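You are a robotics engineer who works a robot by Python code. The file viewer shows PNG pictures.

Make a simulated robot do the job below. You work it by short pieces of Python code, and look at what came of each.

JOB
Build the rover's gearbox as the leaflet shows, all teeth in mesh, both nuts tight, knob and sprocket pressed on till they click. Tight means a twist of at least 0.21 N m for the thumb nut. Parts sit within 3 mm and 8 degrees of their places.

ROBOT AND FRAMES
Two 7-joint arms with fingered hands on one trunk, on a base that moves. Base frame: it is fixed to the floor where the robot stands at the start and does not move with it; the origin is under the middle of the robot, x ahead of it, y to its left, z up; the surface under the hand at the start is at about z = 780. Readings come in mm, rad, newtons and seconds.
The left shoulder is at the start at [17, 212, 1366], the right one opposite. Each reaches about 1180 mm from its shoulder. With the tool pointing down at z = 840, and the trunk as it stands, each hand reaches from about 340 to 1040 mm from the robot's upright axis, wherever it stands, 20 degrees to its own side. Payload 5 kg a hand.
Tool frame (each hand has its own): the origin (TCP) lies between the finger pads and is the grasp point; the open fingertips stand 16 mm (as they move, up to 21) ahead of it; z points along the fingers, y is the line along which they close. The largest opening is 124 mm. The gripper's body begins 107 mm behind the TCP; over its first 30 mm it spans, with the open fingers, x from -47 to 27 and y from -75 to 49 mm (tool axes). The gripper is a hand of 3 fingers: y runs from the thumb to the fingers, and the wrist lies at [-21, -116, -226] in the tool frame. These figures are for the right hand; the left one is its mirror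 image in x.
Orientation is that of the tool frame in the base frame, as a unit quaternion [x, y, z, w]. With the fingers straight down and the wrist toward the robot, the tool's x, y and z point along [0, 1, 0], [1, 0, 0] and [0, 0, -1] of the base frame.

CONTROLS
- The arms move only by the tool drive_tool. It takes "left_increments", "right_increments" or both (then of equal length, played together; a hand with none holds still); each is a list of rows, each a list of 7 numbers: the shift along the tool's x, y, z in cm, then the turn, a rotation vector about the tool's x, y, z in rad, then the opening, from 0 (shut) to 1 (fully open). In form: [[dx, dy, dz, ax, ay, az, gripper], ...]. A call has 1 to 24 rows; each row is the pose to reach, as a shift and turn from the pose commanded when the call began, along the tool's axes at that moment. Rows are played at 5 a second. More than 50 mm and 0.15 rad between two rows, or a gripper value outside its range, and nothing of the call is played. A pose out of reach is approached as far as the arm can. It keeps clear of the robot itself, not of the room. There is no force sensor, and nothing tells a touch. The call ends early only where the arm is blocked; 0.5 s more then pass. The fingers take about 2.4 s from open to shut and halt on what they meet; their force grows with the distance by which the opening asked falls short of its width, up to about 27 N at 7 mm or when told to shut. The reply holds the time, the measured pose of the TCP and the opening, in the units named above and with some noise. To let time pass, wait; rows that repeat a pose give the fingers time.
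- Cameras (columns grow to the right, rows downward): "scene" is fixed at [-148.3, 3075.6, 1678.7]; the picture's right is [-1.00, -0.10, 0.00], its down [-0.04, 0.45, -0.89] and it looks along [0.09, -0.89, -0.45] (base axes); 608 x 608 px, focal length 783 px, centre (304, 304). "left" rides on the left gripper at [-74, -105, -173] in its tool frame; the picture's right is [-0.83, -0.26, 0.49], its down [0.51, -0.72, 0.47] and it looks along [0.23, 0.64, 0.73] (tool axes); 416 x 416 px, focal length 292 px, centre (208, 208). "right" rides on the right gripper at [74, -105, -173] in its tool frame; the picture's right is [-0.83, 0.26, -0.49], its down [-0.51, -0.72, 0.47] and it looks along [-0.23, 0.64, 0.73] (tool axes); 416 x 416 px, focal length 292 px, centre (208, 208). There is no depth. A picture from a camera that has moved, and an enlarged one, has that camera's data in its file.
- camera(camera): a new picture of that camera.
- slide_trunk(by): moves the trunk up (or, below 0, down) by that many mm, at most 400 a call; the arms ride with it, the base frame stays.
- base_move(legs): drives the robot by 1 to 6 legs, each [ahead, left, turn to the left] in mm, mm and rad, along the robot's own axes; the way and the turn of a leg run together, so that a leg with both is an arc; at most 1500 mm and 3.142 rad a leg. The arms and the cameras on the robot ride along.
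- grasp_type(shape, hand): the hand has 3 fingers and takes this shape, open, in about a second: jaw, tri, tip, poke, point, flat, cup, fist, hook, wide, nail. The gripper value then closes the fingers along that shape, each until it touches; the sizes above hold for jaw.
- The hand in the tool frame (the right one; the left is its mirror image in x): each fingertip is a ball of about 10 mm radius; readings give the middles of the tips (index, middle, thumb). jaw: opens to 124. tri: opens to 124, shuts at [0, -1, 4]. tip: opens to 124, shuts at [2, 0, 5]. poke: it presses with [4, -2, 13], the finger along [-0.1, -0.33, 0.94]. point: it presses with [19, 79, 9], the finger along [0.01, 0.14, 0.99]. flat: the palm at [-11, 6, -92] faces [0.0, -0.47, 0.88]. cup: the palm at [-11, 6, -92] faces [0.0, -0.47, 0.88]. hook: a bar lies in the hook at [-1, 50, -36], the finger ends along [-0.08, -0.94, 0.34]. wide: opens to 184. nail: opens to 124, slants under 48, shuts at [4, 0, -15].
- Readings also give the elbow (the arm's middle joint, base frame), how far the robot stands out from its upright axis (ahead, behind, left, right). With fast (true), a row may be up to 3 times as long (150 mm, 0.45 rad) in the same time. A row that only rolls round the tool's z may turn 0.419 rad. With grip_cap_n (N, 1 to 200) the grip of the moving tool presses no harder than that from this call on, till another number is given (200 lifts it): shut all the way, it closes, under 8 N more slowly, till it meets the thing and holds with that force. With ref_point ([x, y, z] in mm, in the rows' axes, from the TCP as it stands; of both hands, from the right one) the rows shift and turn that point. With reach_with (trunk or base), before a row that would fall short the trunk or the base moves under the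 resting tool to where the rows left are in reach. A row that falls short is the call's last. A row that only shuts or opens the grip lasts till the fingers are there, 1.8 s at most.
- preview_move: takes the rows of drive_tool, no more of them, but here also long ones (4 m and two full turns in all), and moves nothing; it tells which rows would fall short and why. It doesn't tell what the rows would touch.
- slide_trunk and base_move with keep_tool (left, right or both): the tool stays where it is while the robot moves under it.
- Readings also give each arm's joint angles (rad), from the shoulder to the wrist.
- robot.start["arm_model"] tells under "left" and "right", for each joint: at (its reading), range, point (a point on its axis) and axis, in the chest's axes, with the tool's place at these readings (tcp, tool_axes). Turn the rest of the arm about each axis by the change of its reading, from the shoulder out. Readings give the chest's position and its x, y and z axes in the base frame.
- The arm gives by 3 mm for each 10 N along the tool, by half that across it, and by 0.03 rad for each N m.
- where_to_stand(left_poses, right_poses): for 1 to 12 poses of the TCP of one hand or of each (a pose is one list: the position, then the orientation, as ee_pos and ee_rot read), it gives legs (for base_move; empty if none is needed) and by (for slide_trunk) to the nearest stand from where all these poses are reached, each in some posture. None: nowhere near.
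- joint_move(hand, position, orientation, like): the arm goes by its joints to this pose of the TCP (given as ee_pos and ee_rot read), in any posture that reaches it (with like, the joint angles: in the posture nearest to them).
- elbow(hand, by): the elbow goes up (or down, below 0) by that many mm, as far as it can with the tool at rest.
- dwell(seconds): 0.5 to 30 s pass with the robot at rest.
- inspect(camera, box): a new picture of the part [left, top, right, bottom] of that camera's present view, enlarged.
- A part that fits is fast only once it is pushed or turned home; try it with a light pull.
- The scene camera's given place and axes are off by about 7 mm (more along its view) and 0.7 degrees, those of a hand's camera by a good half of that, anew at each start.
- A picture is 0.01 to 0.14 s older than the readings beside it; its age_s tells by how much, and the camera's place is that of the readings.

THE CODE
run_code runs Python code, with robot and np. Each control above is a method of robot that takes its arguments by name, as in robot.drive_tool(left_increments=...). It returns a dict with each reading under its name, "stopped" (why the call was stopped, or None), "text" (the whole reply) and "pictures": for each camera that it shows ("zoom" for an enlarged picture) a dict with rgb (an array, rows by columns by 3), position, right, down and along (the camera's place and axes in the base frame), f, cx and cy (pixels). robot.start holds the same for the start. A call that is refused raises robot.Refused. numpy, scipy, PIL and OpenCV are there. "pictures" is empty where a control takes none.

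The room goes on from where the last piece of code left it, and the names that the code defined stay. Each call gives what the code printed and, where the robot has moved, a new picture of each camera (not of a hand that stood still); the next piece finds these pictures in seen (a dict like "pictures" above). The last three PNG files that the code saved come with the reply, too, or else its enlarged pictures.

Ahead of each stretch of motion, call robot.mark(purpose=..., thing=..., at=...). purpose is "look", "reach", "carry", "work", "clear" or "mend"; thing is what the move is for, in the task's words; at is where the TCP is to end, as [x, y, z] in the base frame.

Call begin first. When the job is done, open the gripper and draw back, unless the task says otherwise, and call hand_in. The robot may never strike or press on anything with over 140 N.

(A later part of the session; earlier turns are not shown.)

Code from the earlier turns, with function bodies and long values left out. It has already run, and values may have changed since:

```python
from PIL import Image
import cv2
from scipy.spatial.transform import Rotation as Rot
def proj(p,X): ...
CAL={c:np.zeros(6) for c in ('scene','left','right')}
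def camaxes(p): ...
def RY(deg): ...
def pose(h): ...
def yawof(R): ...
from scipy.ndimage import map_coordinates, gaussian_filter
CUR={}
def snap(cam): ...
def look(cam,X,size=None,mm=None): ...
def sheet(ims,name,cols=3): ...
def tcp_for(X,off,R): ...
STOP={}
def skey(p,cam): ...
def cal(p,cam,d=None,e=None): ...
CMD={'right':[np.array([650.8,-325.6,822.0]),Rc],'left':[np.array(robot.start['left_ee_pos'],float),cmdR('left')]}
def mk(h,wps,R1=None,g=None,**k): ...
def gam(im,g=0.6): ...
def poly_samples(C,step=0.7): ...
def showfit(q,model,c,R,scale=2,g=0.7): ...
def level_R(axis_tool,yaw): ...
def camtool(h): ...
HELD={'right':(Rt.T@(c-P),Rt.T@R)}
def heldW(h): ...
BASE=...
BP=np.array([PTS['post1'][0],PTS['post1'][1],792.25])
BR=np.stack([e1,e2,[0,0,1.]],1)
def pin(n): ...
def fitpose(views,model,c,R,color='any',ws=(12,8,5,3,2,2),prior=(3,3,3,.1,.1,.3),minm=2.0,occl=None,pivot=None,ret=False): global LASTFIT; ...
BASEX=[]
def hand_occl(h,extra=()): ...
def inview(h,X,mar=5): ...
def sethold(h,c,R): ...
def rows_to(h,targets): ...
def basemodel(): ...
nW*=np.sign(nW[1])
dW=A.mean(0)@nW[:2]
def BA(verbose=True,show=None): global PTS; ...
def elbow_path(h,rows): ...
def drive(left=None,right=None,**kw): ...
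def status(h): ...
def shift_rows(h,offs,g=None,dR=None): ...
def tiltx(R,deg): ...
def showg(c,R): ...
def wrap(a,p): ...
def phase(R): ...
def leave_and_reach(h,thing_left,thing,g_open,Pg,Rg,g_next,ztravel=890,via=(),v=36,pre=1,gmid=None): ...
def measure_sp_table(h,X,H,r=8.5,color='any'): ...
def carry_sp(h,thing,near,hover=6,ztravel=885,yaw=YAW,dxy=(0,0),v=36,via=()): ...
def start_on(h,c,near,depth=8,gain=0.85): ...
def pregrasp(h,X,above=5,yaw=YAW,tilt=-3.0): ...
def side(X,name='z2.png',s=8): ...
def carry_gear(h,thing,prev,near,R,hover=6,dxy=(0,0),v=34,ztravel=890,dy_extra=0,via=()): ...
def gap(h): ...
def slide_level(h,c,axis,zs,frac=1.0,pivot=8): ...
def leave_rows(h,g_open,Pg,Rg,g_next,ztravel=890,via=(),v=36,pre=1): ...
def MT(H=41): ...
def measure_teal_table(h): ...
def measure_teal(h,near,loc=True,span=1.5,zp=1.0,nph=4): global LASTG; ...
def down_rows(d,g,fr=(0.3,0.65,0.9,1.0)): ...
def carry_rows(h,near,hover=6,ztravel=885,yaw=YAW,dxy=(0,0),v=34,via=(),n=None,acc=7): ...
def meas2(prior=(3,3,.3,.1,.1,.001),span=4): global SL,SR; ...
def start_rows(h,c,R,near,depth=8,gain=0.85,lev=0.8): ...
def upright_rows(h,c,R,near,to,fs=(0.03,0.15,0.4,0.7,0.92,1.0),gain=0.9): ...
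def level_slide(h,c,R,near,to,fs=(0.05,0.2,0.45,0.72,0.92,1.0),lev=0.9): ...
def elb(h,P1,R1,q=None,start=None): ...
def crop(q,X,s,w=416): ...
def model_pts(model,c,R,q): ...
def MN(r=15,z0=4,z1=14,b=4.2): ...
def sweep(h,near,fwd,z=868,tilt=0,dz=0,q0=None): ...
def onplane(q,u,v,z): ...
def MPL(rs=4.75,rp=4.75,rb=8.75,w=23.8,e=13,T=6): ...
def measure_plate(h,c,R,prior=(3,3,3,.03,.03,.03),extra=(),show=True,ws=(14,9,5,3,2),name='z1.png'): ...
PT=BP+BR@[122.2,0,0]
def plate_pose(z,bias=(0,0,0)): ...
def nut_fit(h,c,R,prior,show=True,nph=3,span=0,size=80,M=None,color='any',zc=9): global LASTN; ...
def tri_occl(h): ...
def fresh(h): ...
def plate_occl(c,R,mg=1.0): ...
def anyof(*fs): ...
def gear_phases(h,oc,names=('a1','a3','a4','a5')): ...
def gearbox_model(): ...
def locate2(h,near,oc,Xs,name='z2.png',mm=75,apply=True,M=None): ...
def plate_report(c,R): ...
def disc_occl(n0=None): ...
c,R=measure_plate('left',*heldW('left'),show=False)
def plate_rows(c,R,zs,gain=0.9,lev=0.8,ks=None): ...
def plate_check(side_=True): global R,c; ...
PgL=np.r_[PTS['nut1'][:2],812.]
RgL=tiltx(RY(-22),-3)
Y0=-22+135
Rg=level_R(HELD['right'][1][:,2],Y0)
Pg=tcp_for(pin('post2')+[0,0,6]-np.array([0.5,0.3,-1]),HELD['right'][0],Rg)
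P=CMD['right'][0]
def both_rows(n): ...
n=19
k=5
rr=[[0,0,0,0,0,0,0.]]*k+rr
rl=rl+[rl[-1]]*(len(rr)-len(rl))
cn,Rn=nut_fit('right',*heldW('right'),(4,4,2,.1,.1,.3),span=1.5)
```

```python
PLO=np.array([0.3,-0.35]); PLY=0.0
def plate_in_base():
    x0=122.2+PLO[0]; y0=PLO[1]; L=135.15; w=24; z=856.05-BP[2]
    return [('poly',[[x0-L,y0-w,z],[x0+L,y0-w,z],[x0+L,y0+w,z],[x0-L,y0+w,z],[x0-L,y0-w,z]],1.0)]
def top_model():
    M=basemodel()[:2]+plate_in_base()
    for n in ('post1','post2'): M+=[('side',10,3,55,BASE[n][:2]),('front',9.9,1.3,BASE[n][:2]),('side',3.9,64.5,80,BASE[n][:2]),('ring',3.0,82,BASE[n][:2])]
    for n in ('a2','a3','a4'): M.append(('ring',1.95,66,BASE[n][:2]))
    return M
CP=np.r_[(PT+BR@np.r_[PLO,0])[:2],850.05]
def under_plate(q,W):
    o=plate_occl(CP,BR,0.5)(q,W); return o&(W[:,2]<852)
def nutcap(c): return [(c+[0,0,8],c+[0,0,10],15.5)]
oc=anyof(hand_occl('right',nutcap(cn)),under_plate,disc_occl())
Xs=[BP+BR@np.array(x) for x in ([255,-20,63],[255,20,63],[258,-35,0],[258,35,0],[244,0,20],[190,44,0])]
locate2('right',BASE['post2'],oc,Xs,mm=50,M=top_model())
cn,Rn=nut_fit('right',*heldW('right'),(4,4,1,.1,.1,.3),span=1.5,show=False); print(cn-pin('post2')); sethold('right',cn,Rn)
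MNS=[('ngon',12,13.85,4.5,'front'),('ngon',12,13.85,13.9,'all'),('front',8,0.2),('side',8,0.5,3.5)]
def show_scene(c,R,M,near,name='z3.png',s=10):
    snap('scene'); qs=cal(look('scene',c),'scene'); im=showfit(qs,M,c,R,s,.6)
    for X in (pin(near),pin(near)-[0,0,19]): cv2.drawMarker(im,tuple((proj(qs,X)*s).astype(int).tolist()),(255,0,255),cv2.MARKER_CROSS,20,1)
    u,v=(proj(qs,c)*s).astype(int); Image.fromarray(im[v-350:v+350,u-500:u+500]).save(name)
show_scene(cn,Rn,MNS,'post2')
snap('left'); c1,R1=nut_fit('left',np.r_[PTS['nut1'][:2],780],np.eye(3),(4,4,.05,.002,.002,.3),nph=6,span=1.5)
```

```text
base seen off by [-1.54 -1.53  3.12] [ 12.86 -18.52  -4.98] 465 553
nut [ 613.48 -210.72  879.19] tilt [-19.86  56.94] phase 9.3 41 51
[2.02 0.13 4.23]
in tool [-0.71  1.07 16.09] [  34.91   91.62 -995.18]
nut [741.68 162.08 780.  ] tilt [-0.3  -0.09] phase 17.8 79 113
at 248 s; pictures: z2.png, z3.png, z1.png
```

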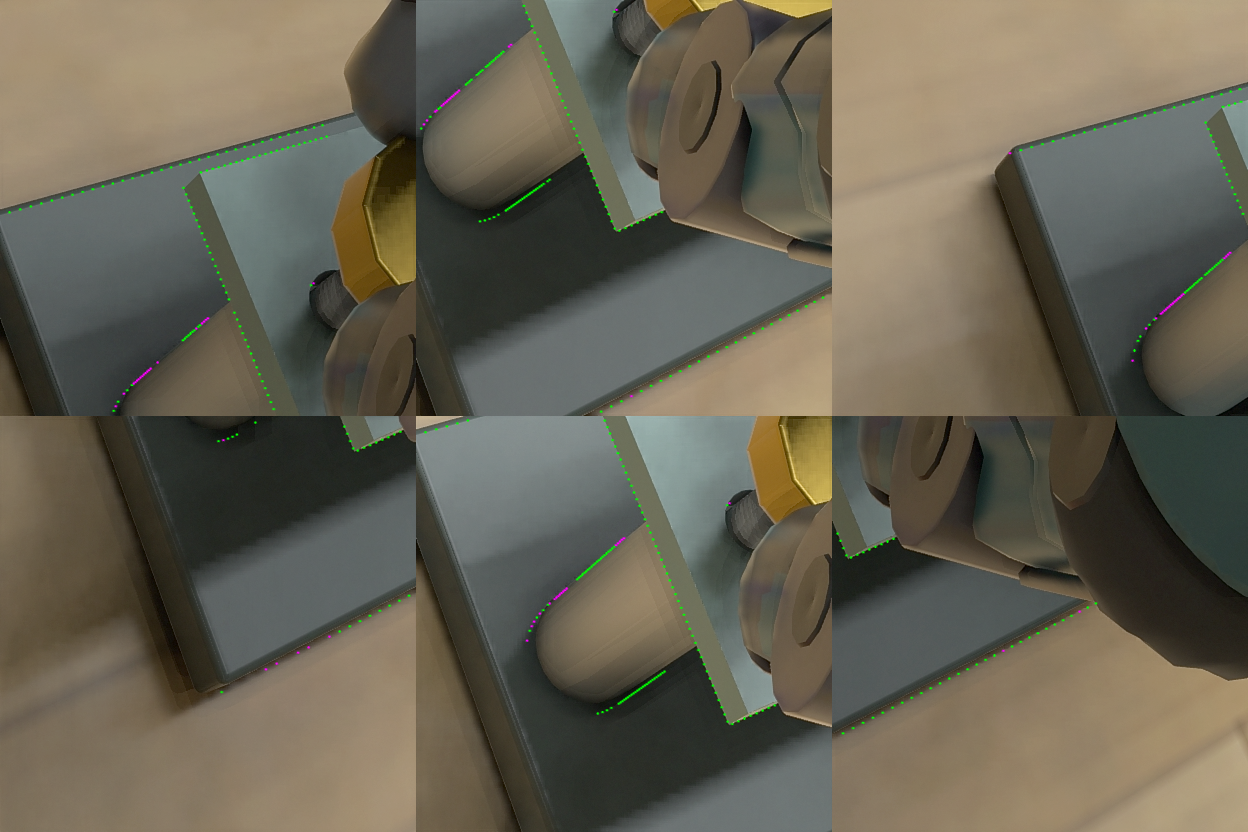

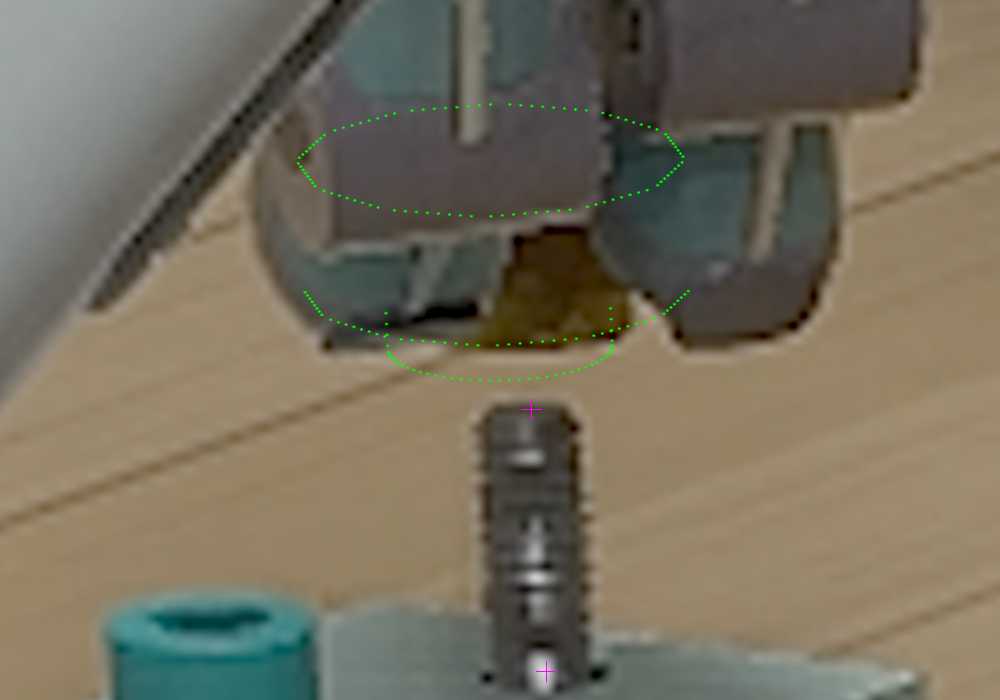

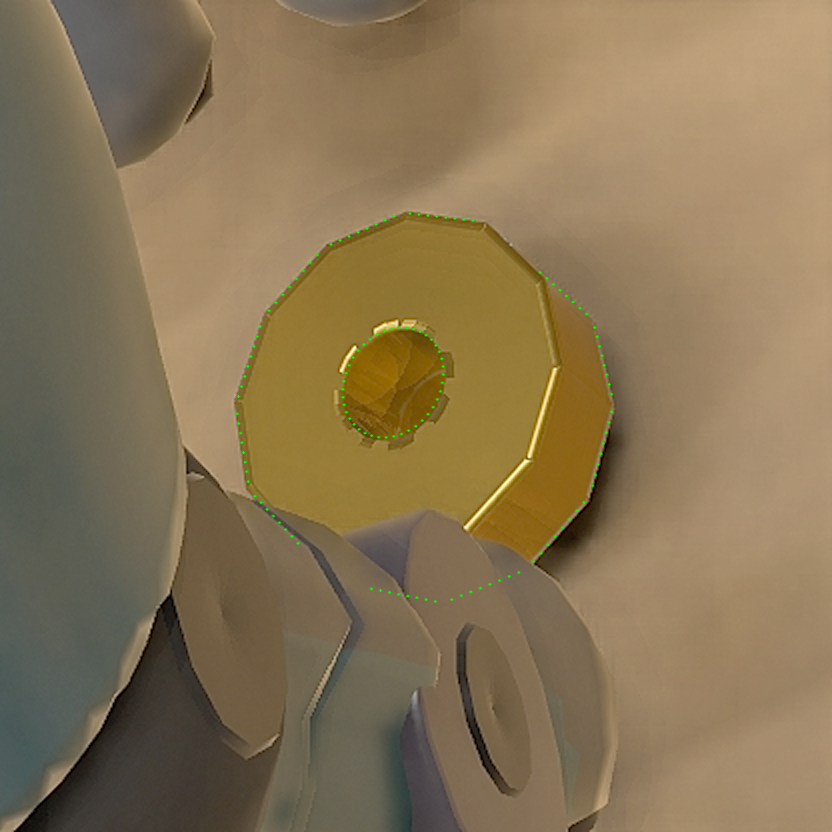

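```python
_mp1=model_pts if '_mp1' not in globals() else _mp1
def model_pts(model,c,R,q):
    Ps=[];Ts=[];Ns=[]; cam=R.T@(q['position']-c)
    for m in model:
        if m[0]=='polyf':
            P,T=poly_samples(np.array(m[1],float),m[2]); Nn=np.c_[T[:,1],-T[:,0],0*T[:,0]]; k=((cam-P)*Nn).sum(1)>0; P,T,Nn=P[k],T[k],Nn[k]
        else: P,T,Nn=_mp1([m],c,R,q)
        Ps.append(P);Ts.append(T);Ns.append(Nn)
    return np.vstack(Ps),np.vstack(Ts),np.vstack(Ns)
def top_model():
    pl=plate_in_base(); low=('polyf',(np.array(pl[0][1])-[0,0,6]).tolist(),1.0); M=basemodel()[:2]+pl+[low]
    for n in ('post1','post2'): M+=[('side',10,3,55,BASE[n][:2]),('front',9.9,1.3,BASE[n][:2]),('side',3.9,64.5,80,BASE[n][:2]),('ring',3.0,82,BASE[n][:2]),('bore',4.7,856.05-BP[2],np.array(BASE[n][:2])+PLO)]
    for n in ('a2','a3','a4'): M.append(('ring',1.95,66,BASE[n][:2]))
    return M+BASEX
def under_plate(q,W): return plate_occl(CP,BR,0.3)(q,W)&(W[:,2]<846)
def locate3(h,near,oc,Xs,name='z2.png',mm=50,M=None,pr=(2,2,1.5,.003,.003,.004),span=1.2):
    key=skey(CUR[h],h); STOP.pop(key,None); q0=cal(CUR[h],h); M=M or top_model(); V=[cal(look(h,X,mm=mm),h) for X in Xs if inview(h,X)]; best=None; pv=np.array(near,float)
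    for d in [(0,0,0)]+[(a*span,b*span,0) for a in(-1,0,1) for b in(-1,0,1) if a or b]+[(2*span,0,0),(-2*span,0,0),(0,2*span,0),(0,-2*span,0)]:
        r=fitpose(V,M,BP+d,BR,ws=(6,4,2),prior=pr,occl=oc,pivot=pv,minm=3)
        if best is None or r[2]>best[2]: best=r
    c,R,n,m=fitpose(V,M,best[0],best[1],ws=(3,2,2),prior=pr,occl=oc,pivot=pv,minm=3)
    print('base seen off by',c+R@pv-(BP+BR@pv),Rot.from_matrix(R@BR.T).as_rotvec()*1000,n,m)
    if name:
        ims=[]; data,r=LASTFIT; k=0
        for q,P,e,nr in data:
            im=gam(q['rgb'],0.7).copy()
            for (u,v),rr in zip(proj(q,c+P@R.T)-0.5,r[k:k+len(P)]): cv2.circle(im,(int(u*16),int(v*16)),10,(0,255,0) if abs(rr)<1 else (255,0,255),-1,cv2.LINE_AA,4)
            k+=len(P); ims.append(im)
        sheet(ims,name,3)
    D=BR@R.T; pos=BP+D@(q0['position']-c); Mx=D@camaxes(q0); M0=camaxes(CUR[h])
    STOP[key]=np.r_[M0.T@(pos-np.array(CUR[h]['position'])),Rot.from_matrix(M0.T@Mx).as_rotvec()]-CAL[h]
    return c,R
STOP.pop(skey(CUR['right'],'right'),None); cn=pin('post2')+[0.3,-0.85,6.7]; Rn=Rot.from_euler('z',10.9,degrees=True).as_matrix(); sethold('right',cn,Rn)
oc=anyof(hand_occl('right',nutcap(cn)),under_plate,disc_occl())
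locate3('right',BASE['post2'],oc,Xs[:4])
cn,Rn=nut_fit('right',*heldW('right'),(4,4,.7,.02,.02,.3),span=1.0,show=True); print(cn-pin('post2')); sethold('right',cn,Rn)
show_scene(cn,Rn,MNS,'post2')
```

```text
in tool [-0.87  1.65 16.8 ] [  17.15   36.12 -999.2 ]
base seen off by [ 0.09  3.91 -0.38] [-2.32  3.57  1.61] 488 499
nut [ 611.68 -215.35  881.87] tilt [-5.81  2.37] phase 10.9 41 45
[ 0.22 -4.5   6.91]
in tool [-1.02  1.88 16.96] [  17.39   41.31 -999.  ]
at 248 s; pictures: z2.png, z1.png, z3.png
```

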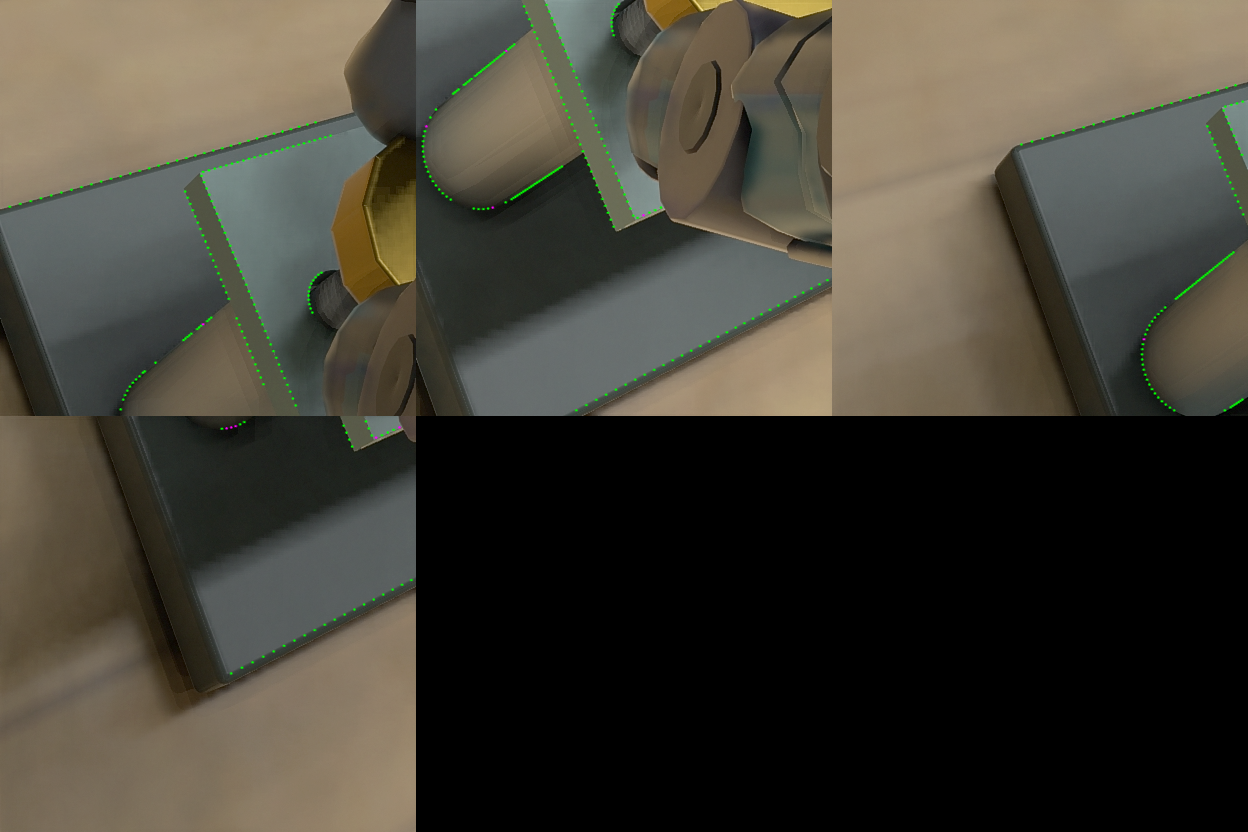

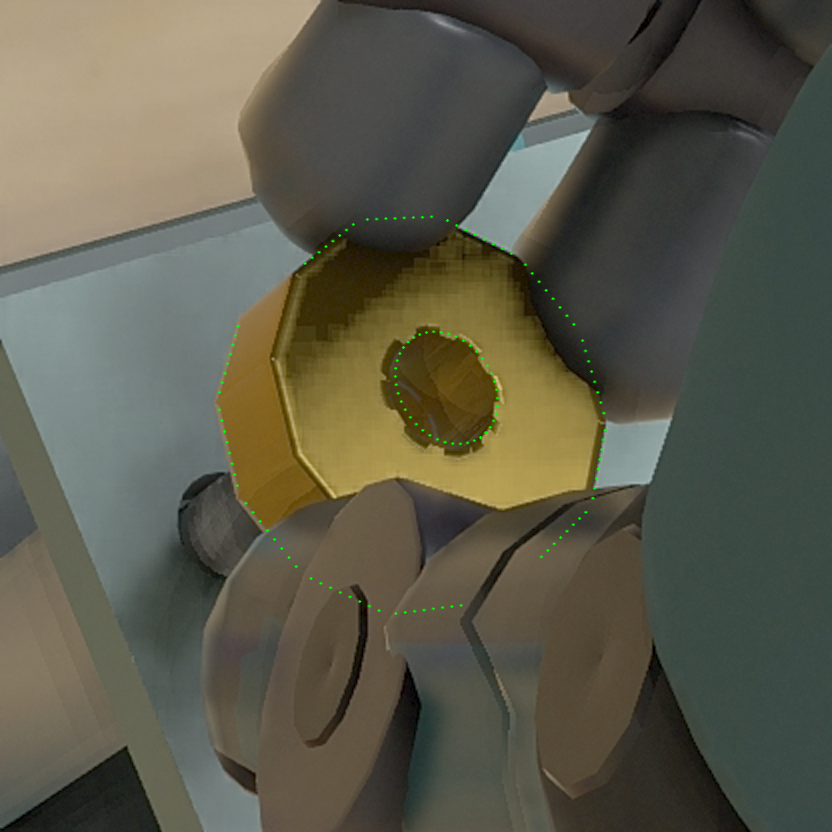

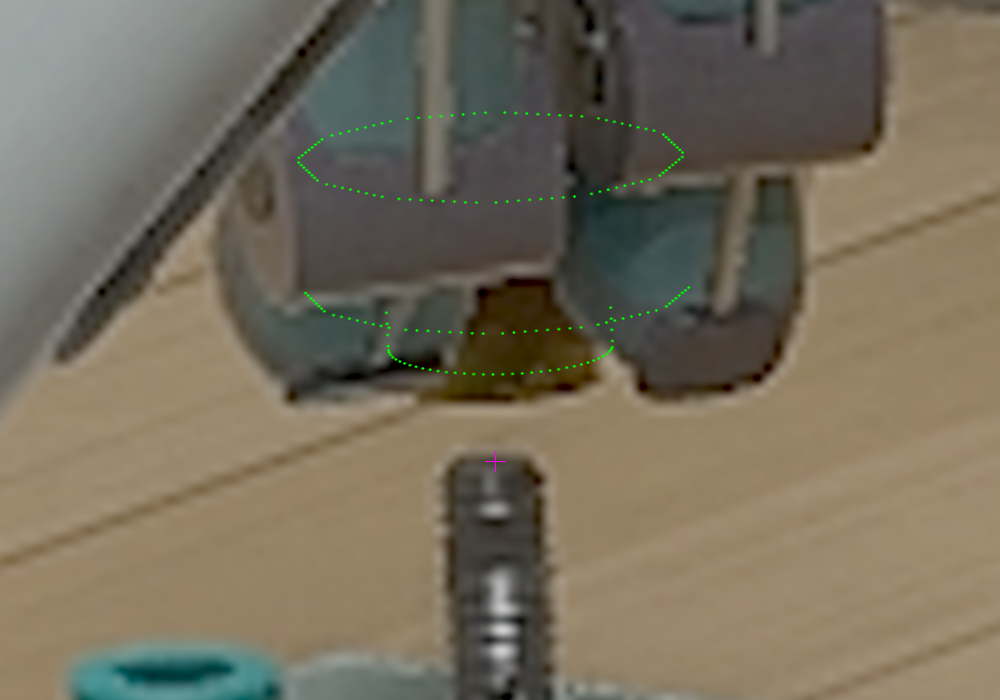

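```python
cn=pin('post2')+[0.7,-3.4,5.4]; sethold('right',cn,Rn)
P,Rc=CMD['right']; print('commanded nut - pin',P+Rc@[0.1,1.8,17.5]-pin('post2'))
rr=shift_rows('right',[[-0.6,2.2,-1],[-0.7,3.2,-2.5],[-0.7,3.2,-4.5],[-0.7,3.2,-6.2],[-0.7,3.2,-7.8]])
yl=-22+wrap(phase(R1)+15+22,30); print('left yaw',yl)
RgL=tiltx(RY(yl),-2.5); PgL=tcp_for(c1+[0,0,11.2],[-0.8,-0.3,4.2],RgL)-np.array([0.0,0.5,0.2])
rl=mk('left',[PgL],RgL,0.30,n=5,acc=4,v=8,rs=(0,0.5))
drive(left=rl,right=rr); status('left'); status('right')
def nut_state(h,near,Xs=None,show=True,zp=1.5,scene=True):
    snap(h); c,R=heldW(h); oc=anyof(hand_occl(h,nutcap(c)),under_plate,disc_occl())
    s=1 if near=='post2' else -1; b=BASE[near][0]
    Xs=Xs or [BP+BR@np.array([b+s*x,y,z]) for x,y,z in ([11,-20,63],[11,20,63],[14,-35,0],[14,35,0],[-45,-20,63],[-45,20,63])]
    q0=cal(CUR[h],h); Xs=[X for X in Xs if not oc(q0,np.array([X,X+[8,0,0],X+[0,8,0],X-[8,0,0],X-[0,8,0]])).all()]
    locate3(h,BASE[near],oc,Xs[:5],name='z2.png' if show else None)
    c,R=heldW(h); c,R=nut_fit(h,c,R,(3,3,zp,.05,.05,.3),span=1.2,show=show); print('nut - tip',c-pin(near)); sethold(h,c,R)
    if scene and show: show_scene(c,R,MNS,near)
    return c,R
cn,Rn=nut_state('right','post2')
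```

```text
in tool [-1.91  2.65 18.49] [  17.39   41.31 -999.  ]
commanded nut - pin [ 0.3  -2.17  5.16]
left yaw -27.245088908359406
left t 249.4 P [742.4 162.4 798.6] err [0.25 0.17 3.39] yaw -27.16 z-axis [ 37.9 -23.7] open 37.8 tips [[-12.0, 27.6, 5.1], [12.4, 28.2, 5.6], [0.2, -30.1, 4.0]] elbow-wall 259
right t 249.4 P [ 613.7 -212.9  888.3] err [ 1.24 -0.94 -1.42] yaw 112.83 z-axis [-30.3  28.6] open 21.0 tips [[11.6, 18.9, 5.4], [-11.7, 17.6, 3.2], [0.4, -18.9, 3.5]] elbow-wall 259
base seen off by [-2.32 -0.62  2.31] [-0.09 -1.43  1.39] 298 310
nut [ 619.91 -209.62  867.73] tilt [9.75 4.36] phase 2.0 24 27
nut - tip [ 8.45  1.23 -7.23]
in tool [-4.94  0.25 18.2 ] [   7.4    38.96 -999.21]
at 249 s; pictures: scene, right, left, z2.png, z1.png, z3.png
```

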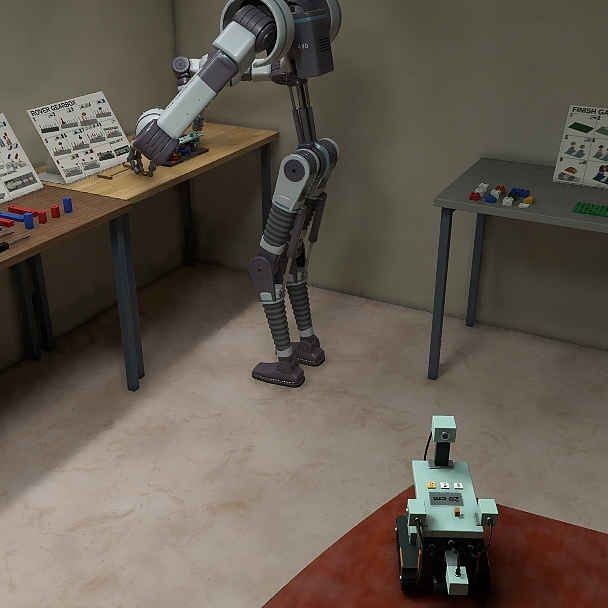

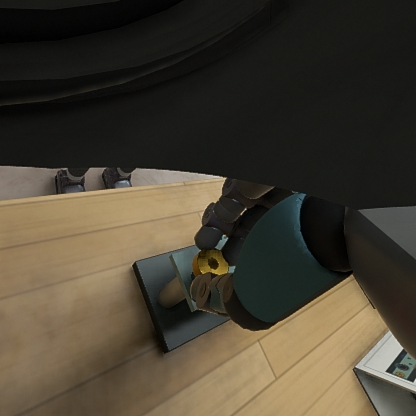

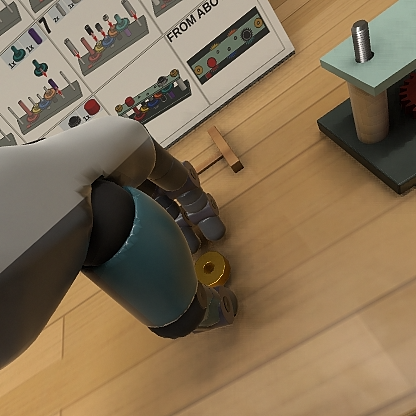

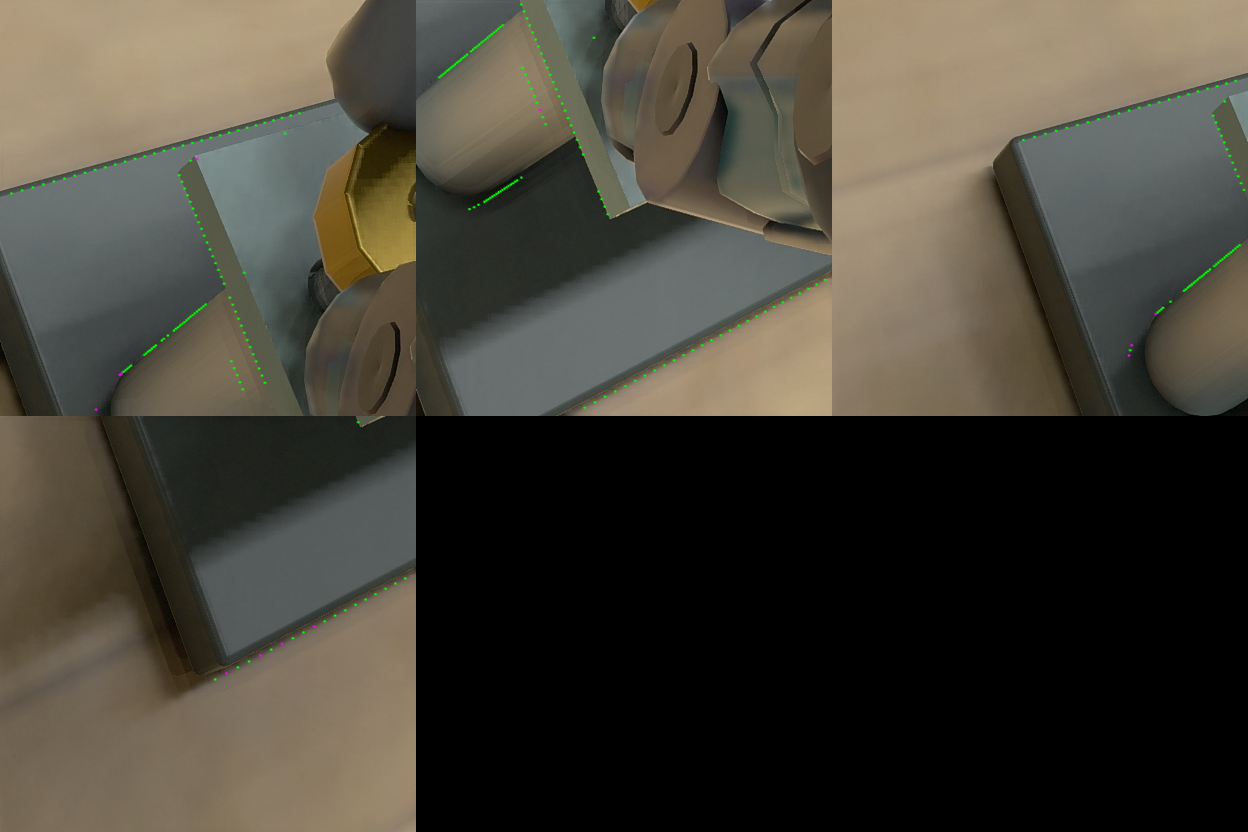

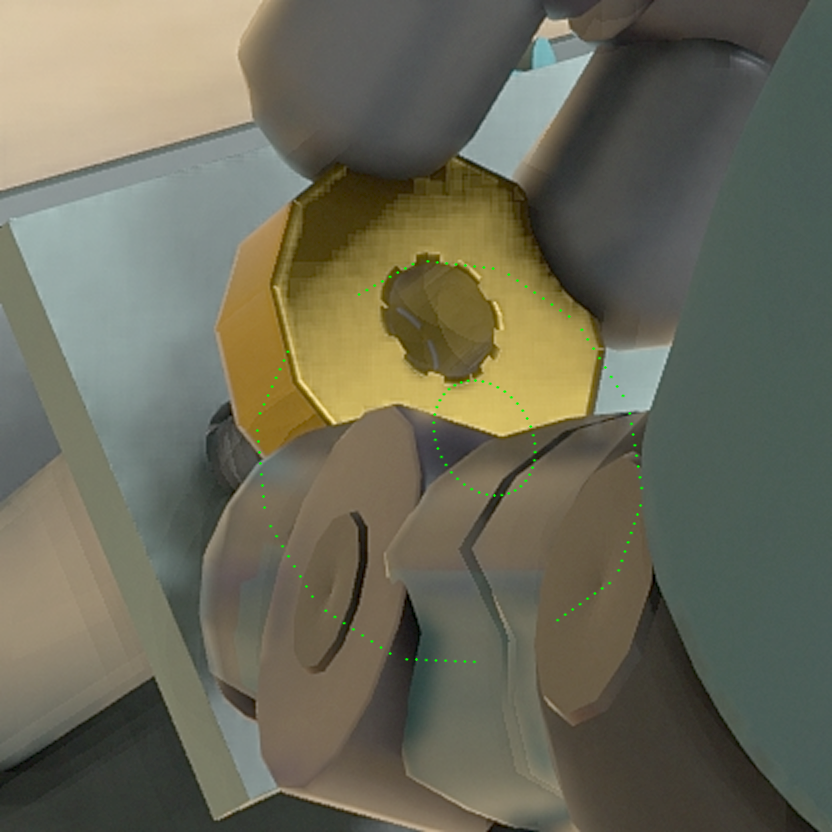

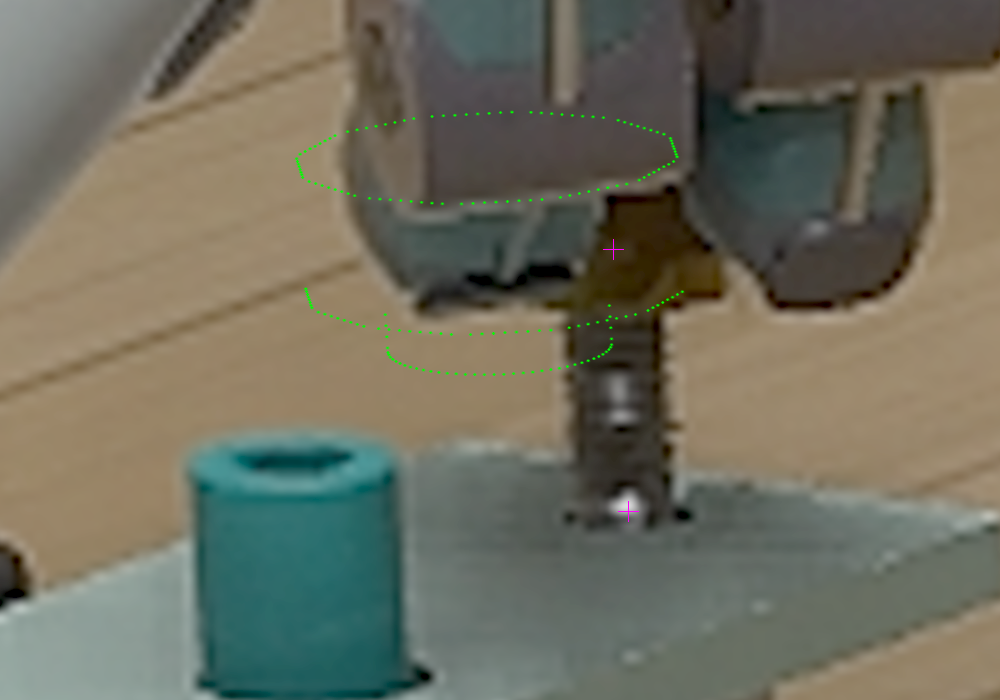

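```python
def gradimg(q,sm):
    k=('g',sm)
    if k not in q:
        im=gaussian_filter(q['rgb'].astype(np.float32),(sm,sm,0)); q[k]=(np.gradient(im,axis=1),np.gradient(im,axis=0))
    return q[k]
def coarse(V,M,c,R,oc,rx=6,rz=3,step=0.5,sm=2.0,clip=4.0,top=3):
    g=np.arange(-rx,rx+.01,step); gz=np.arange(-rz,rz+.01,1.0) if rz else np.zeros(1); O=np.array(np.meshgrid(g,g,gz,indexing='ij')).reshape(3,-1).T; S=np.zeros(len(O))
    for q in V:
        P,T,Nn=model_pts(q.get('model',M),c,R,q); W=c+P@R.T; uv=proj(q,W); N=q['rgb'].shape[0]; k=(uv.min(1)>4)&(uv.max(1)<N-4)
        if oc is not None: k&=~oc(q,W)
        if k.sum()<2: continue
        W,T,uv=W[k],T[k],uv[k]; t=proj(q,W+0.1*T@R.T)-uv; nr=np.c_[t[:,1],-t[:,0]]; nr/=np.linalg.norm(nr,axis=1)[:,None]
        J=np.stack([proj(q,W+e)-uv for e in np.eye(3)],-1); gx,gy=gradimg(q,sm)
        for i in range(len(W)):
            p=np.clip(np.round(uv[i]+O@J[i].T-0.5).astype(int),0,N-1); m=np.linalg.norm(gx[p[:,1],p[:,0]]*nr[i,0]+gy[p[:,1],p[:,0]]*nr[i,1],axis=1); S+=np.minimum(m,clip)
    out=[]; 
    for i in np.argsort(-S):
        if all(np.linalg.norm(O[i]-o)>1.6 for o,_ in out): out.append((O[i],S[i]))
        if len(out)>=top: break
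    return out
def locate3(h,near,oc,Xs,name='z2.png',mm=56,M=None,pr=(2,2,1.5,.003,.003,.004)):
    key=skey(CUR[h],h); STOP.pop(key,None); q0=cal(CUR[h],h); M=M or top_model(); V=[cal(look(h,X,mm=mm),h) for X in Xs if inview(h,X)]; best=None; pv=np.array(near,float)
    for d,s in coarse(V,M,BP,BR,oc,6,3):
        r=fitpose(V,M,BP+d,BR,ws=(5,3,2),prior=pr,occl=oc,pivot=pv,minm=3)
        if best is None or r[2]>best[2]: best=r
    c,R,n,m=fitpose(V,M,best[0],best[1],ws=(3,2,2),prior=pr,occl=oc,pivot=pv,minm=3)
    print('base seen off by',c+R@pv-(BP+BR@pv),Rot.from_matrix(R@BR.T).as_rotvec()*1000,n,m)
    if name:
        ims=[]; data,r=LASTFIT; k=0
        for q,P,e,nr in data:
            im=gam(q['rgb'],0.7).copy()
            for (u,v),rr in zip(proj(q,c+P@R.T)-0.5,r[k:k+len(P)]): cv2.circle(im,(int(u*16),int(v*16)),10,(0,255,0) if abs(rr)<1 else (255,0,255),-1,cv2.LINE_AA,4)
            k+=len(P); ims.append(im)
        sheet(ims,name,3)
    D=BR@R.T; pos=BP+D@(q0['position']-c); Mx=D@camaxes(q0); M0=camaxes(CUR[h])
    STOP[key]=np.r_[M0.T@(pos-np.array(CUR[h]['position'])),Rot.from_matrix(M0.T@Mx).as_rotvec()]-CAL[h]
    return c,R
MNUT=MN(14.0,4.4,14,4.3)+[('ngon',12,13.7,13.85,'front')]
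def nut_fit(h,c,R,prior,show=True,nph=6,span=4,size=84,M=None,color='any',zc=9,rz=0,N=12,name='z1.png'):
    M=M or MNUT; q=cal(look(h,c+[0,0,zc],size=size),h); best=None; oc=tri_occl(h); cand=[]
    for ph in np.arange(nph)/nph*2*np.pi/N:
        Rp=R@Rot.from_euler('z',ph).as_matrix(); cand+=[(s,c+d,Rp) for d,s in coarse([q],M,c,Rp,oc,span,rz,0.33,top=1)]
    for s,cc,Rp in sorted(cand,key=lambda x:-x[0])[:2]:
        r=fitpose([q],M,cc,Rp,color,ws=(6,4,3,2,2),prior=prior,occl=oc)
        if best is None or r[2]>best[2]: best=r
    c,R,n,m=best; print('fit',c,'tilt',R[:2,2]*1000,'phase %.1f'%(phase(R)%(360/N)),n,m)
    global LASTN; LASTN=(q,M)
    if show: sheet([showfit(q,M,c,R,2,.6)],name)
    return c,R
def nut_state(h,near,z,Xs=None,show=True,zp=1.0,scene=True):
    snap(h); c=pin(near)+[0,0,z]; oc=anyof(hand_occl(h,nutcap(c)),under_plate,disc_occl())
    s=1 if near=='post2' else -1; b=BASE[near][0]
    Xs=Xs or [BP+BR@np.array([b+s*x,y,zz]) for x,y,zz in ([11,-20,63],[11,20,63],[14,-35,0],[14,35,0],[-45,-20,63],[-45,20,63])]
    q0=cal(CUR[h],h); Xs=[X for X in Xs if not oc(q0,np.array([X,X+[8,0,0],X+[0,8,0],X-[8,0,0],X-[0,8,0]])).all()]
    locate3(h,BASE[near],oc,Xs[:5],name='z2.png' if show else None)
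    c,R=nut_fit(h,c,np.eye(3),(3,3,zp,.05,.05,.3),show=show); print('nut - tip',c-pin(near)); sethold(h,c,R)
    if scene and show: show_scene(c,R,MNS,near)
    return c,R
cn,Rn=nut_state('right','post2',-2.3)
```

```text
base seen off by [-1.53  5.08 -1.29] [-1.09  4.48  3.49] 407 411
fit [ 611.13 -211.4   872.94] tilt [-15.06 -32.34] phase 11.2 47 64
nut - tip [-0.33 -0.55 -2.01]
in tool [ 0.96  7.02 16.94] [  38.58   13.28 -999.17]
at 249 s; pictures: z2.png, z1.png, z3.png
```

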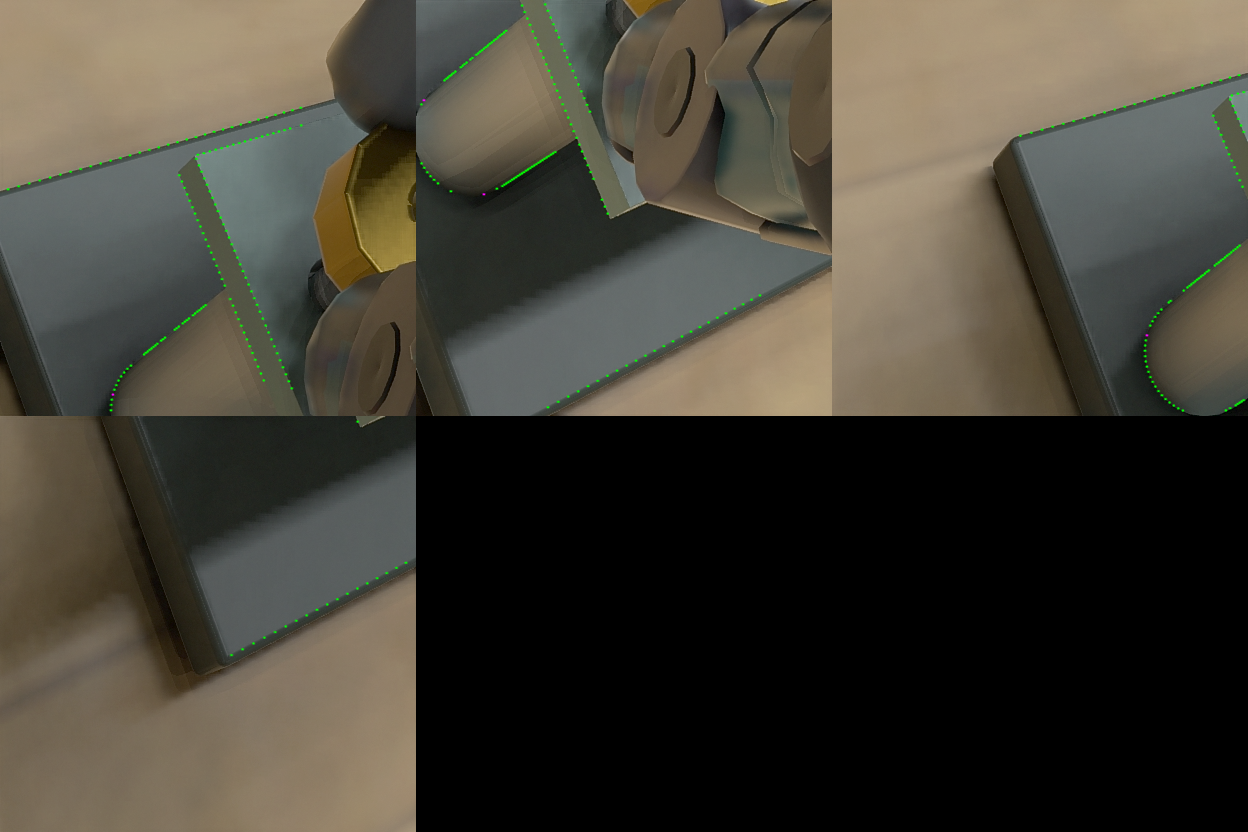

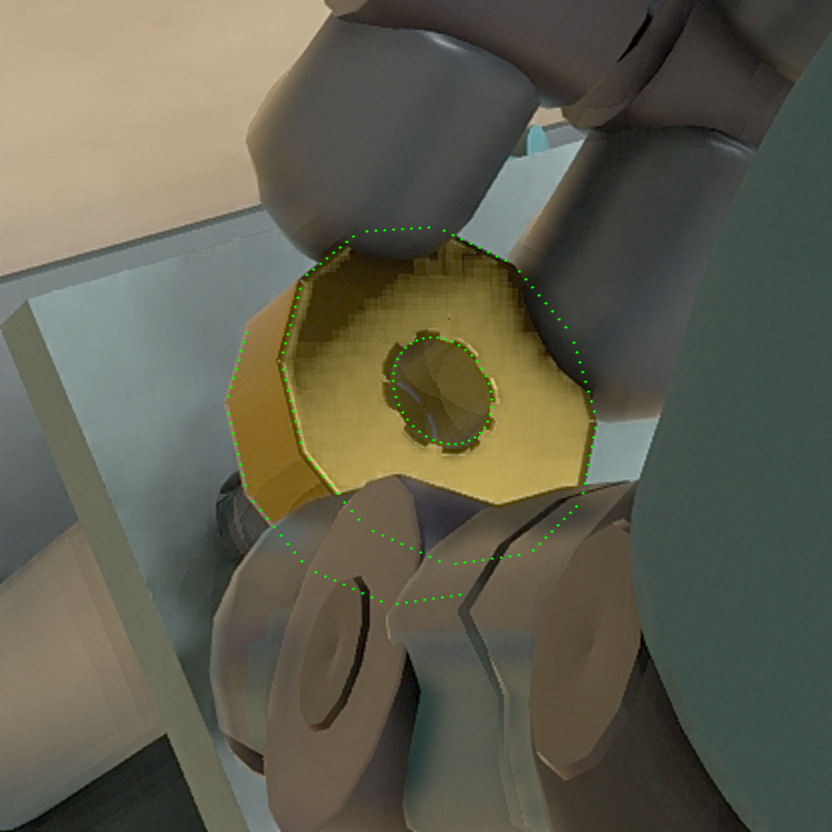

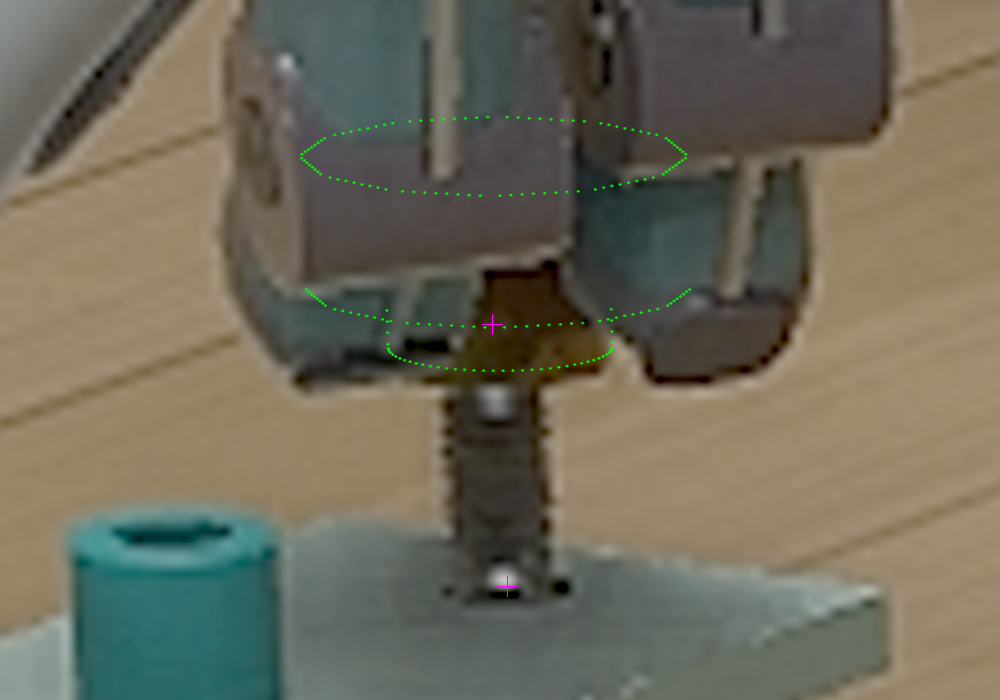

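```python
def camtool_nom(h):
    # tool pose implied by the picture's own pose and the nominal mount (reading noise cancels)
    P,R=camtool(h); q=cal(CUR[h],h); q0=cal(CUR[h],h,d=np.zeros(6),e=np.zeros(6)); Pr,Rr=pose(h)
    s=1 if h=='right' else -1; off=Rr.T@(q0['position']-Pr)-np.array([74*s,-105,-173])
    return P+R@off,R
snap('left'); c1b,R1b=nut_fit('left',c1,np.eye(3),(4,4,2,.002,.002,.3),span=3,rz=0)
for f in (camtool,camtool_nom):
    P,Rt=f('left'); print(P,Rt.T@(c1b+[0,0,11.2]-P))
side(c1,s=8,name='z2.png')
```

```text
fit [740.62 162.38 780.94] tilt [0.04 0.08] phase 16.1 109 125
[742.4 162.4 798.6] [-0.81 -1.86  6.38]
[741.38 162.14 797.97] [-0.11 -1.05  5.79]
at 249 s; pictures: z1.png, z2.png
```

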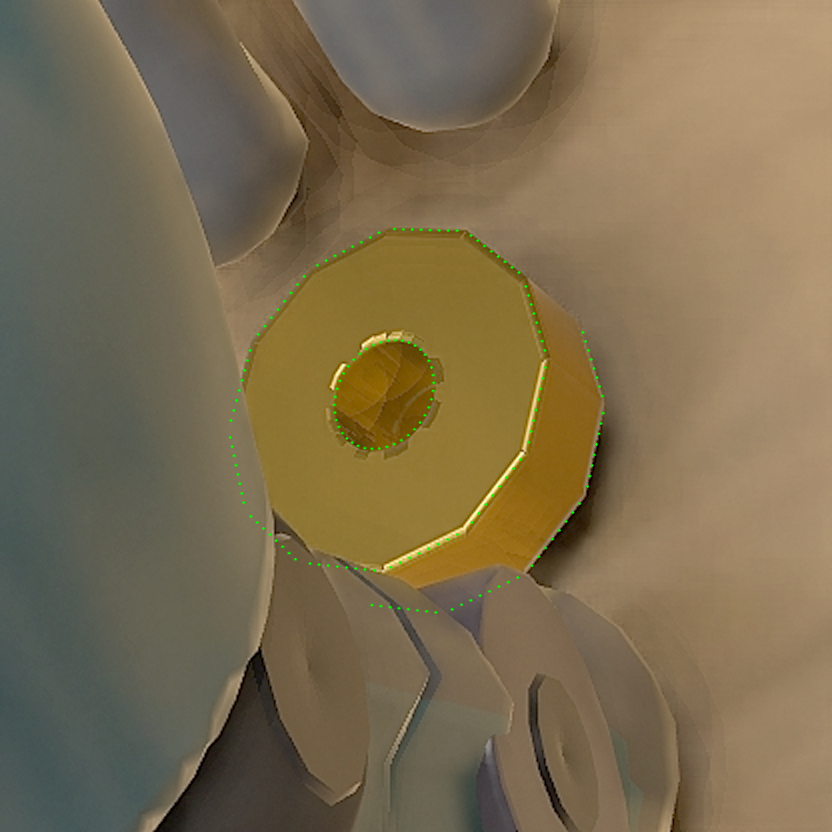

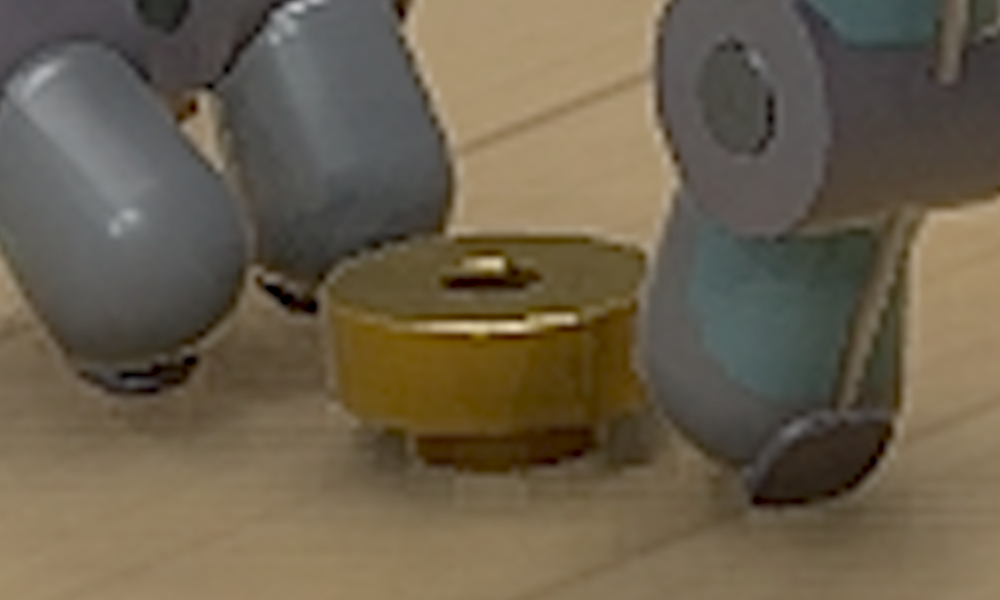

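```python
robot.mark(purpose='work',thing='thumb nut',at=(CMD['right'][0]-[0,0,3.5]).tolist())
rr=shift_rows('right',[[0,0,-1.2],[0,0,-2.4],[0,0,-3.5],[0,0,-3.5]])
rl=[[0,-0.08,-0.1,0,0,0,0.28]]+[[0,-0.08,-0.1,0,0,0,0.0]]*3
drive(left=rl,right=rr,grip_cap_n=12); status('left'); status('right')
snap('left'); c1,R1=nut_fit('left',c1b-[0,0,0.5],np.eye(3),(4,4,1,.05,.05,.3),span=4,name='z4.png'); sethold('left',c1,R1)
cn,Rn=nut_state('right','post2',-4.5)
```

```text
left t 250.6 P [741.5 162.6 795.4] err [ 0.1  -0.02 -0.78] yaw -27.32 z-axis [ 39.6 -22.7] open 27.5 tips [[-12.3, 20.0, 3.9], [12.2, 22.9, 4.4], [-1.3, -18.2, 1.7]] elbow-wall 256
right t 250.6 P [ 612.7 -212.2  884.3] err [ 0.24 -0.24 -1.92] yaw 112.83 z-axis [-29.9  26.6] open 21.0 tips [[11.6, 18.9, 5.4], [-11.7, 17.6, 3.2], [0.4, -18.9, 3.5]] elbow-wall 256
fit [744.67 160.61 780.41] tilt [-17.94  21.79] phase 18.3 65 76
in tool [-0.28  3.04 15.15] [   9.11   19.65 -999.77]
base seen off by [-1.83  4.35 -1.08] [-2.2   2.85  1.73] 390 400
fit [ 611.09 -212.4   870.57] tilt [-35.84 -14.93] phase 10.6 61 81
nut - tip [-0.37 -1.56 -4.39]
in tool [ 1.33  4.61 15.  ] [  52.52   37.09 -997.93]
at 251 s; pictures: scene, right, left, z2.png, z1.png, z3.png
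```

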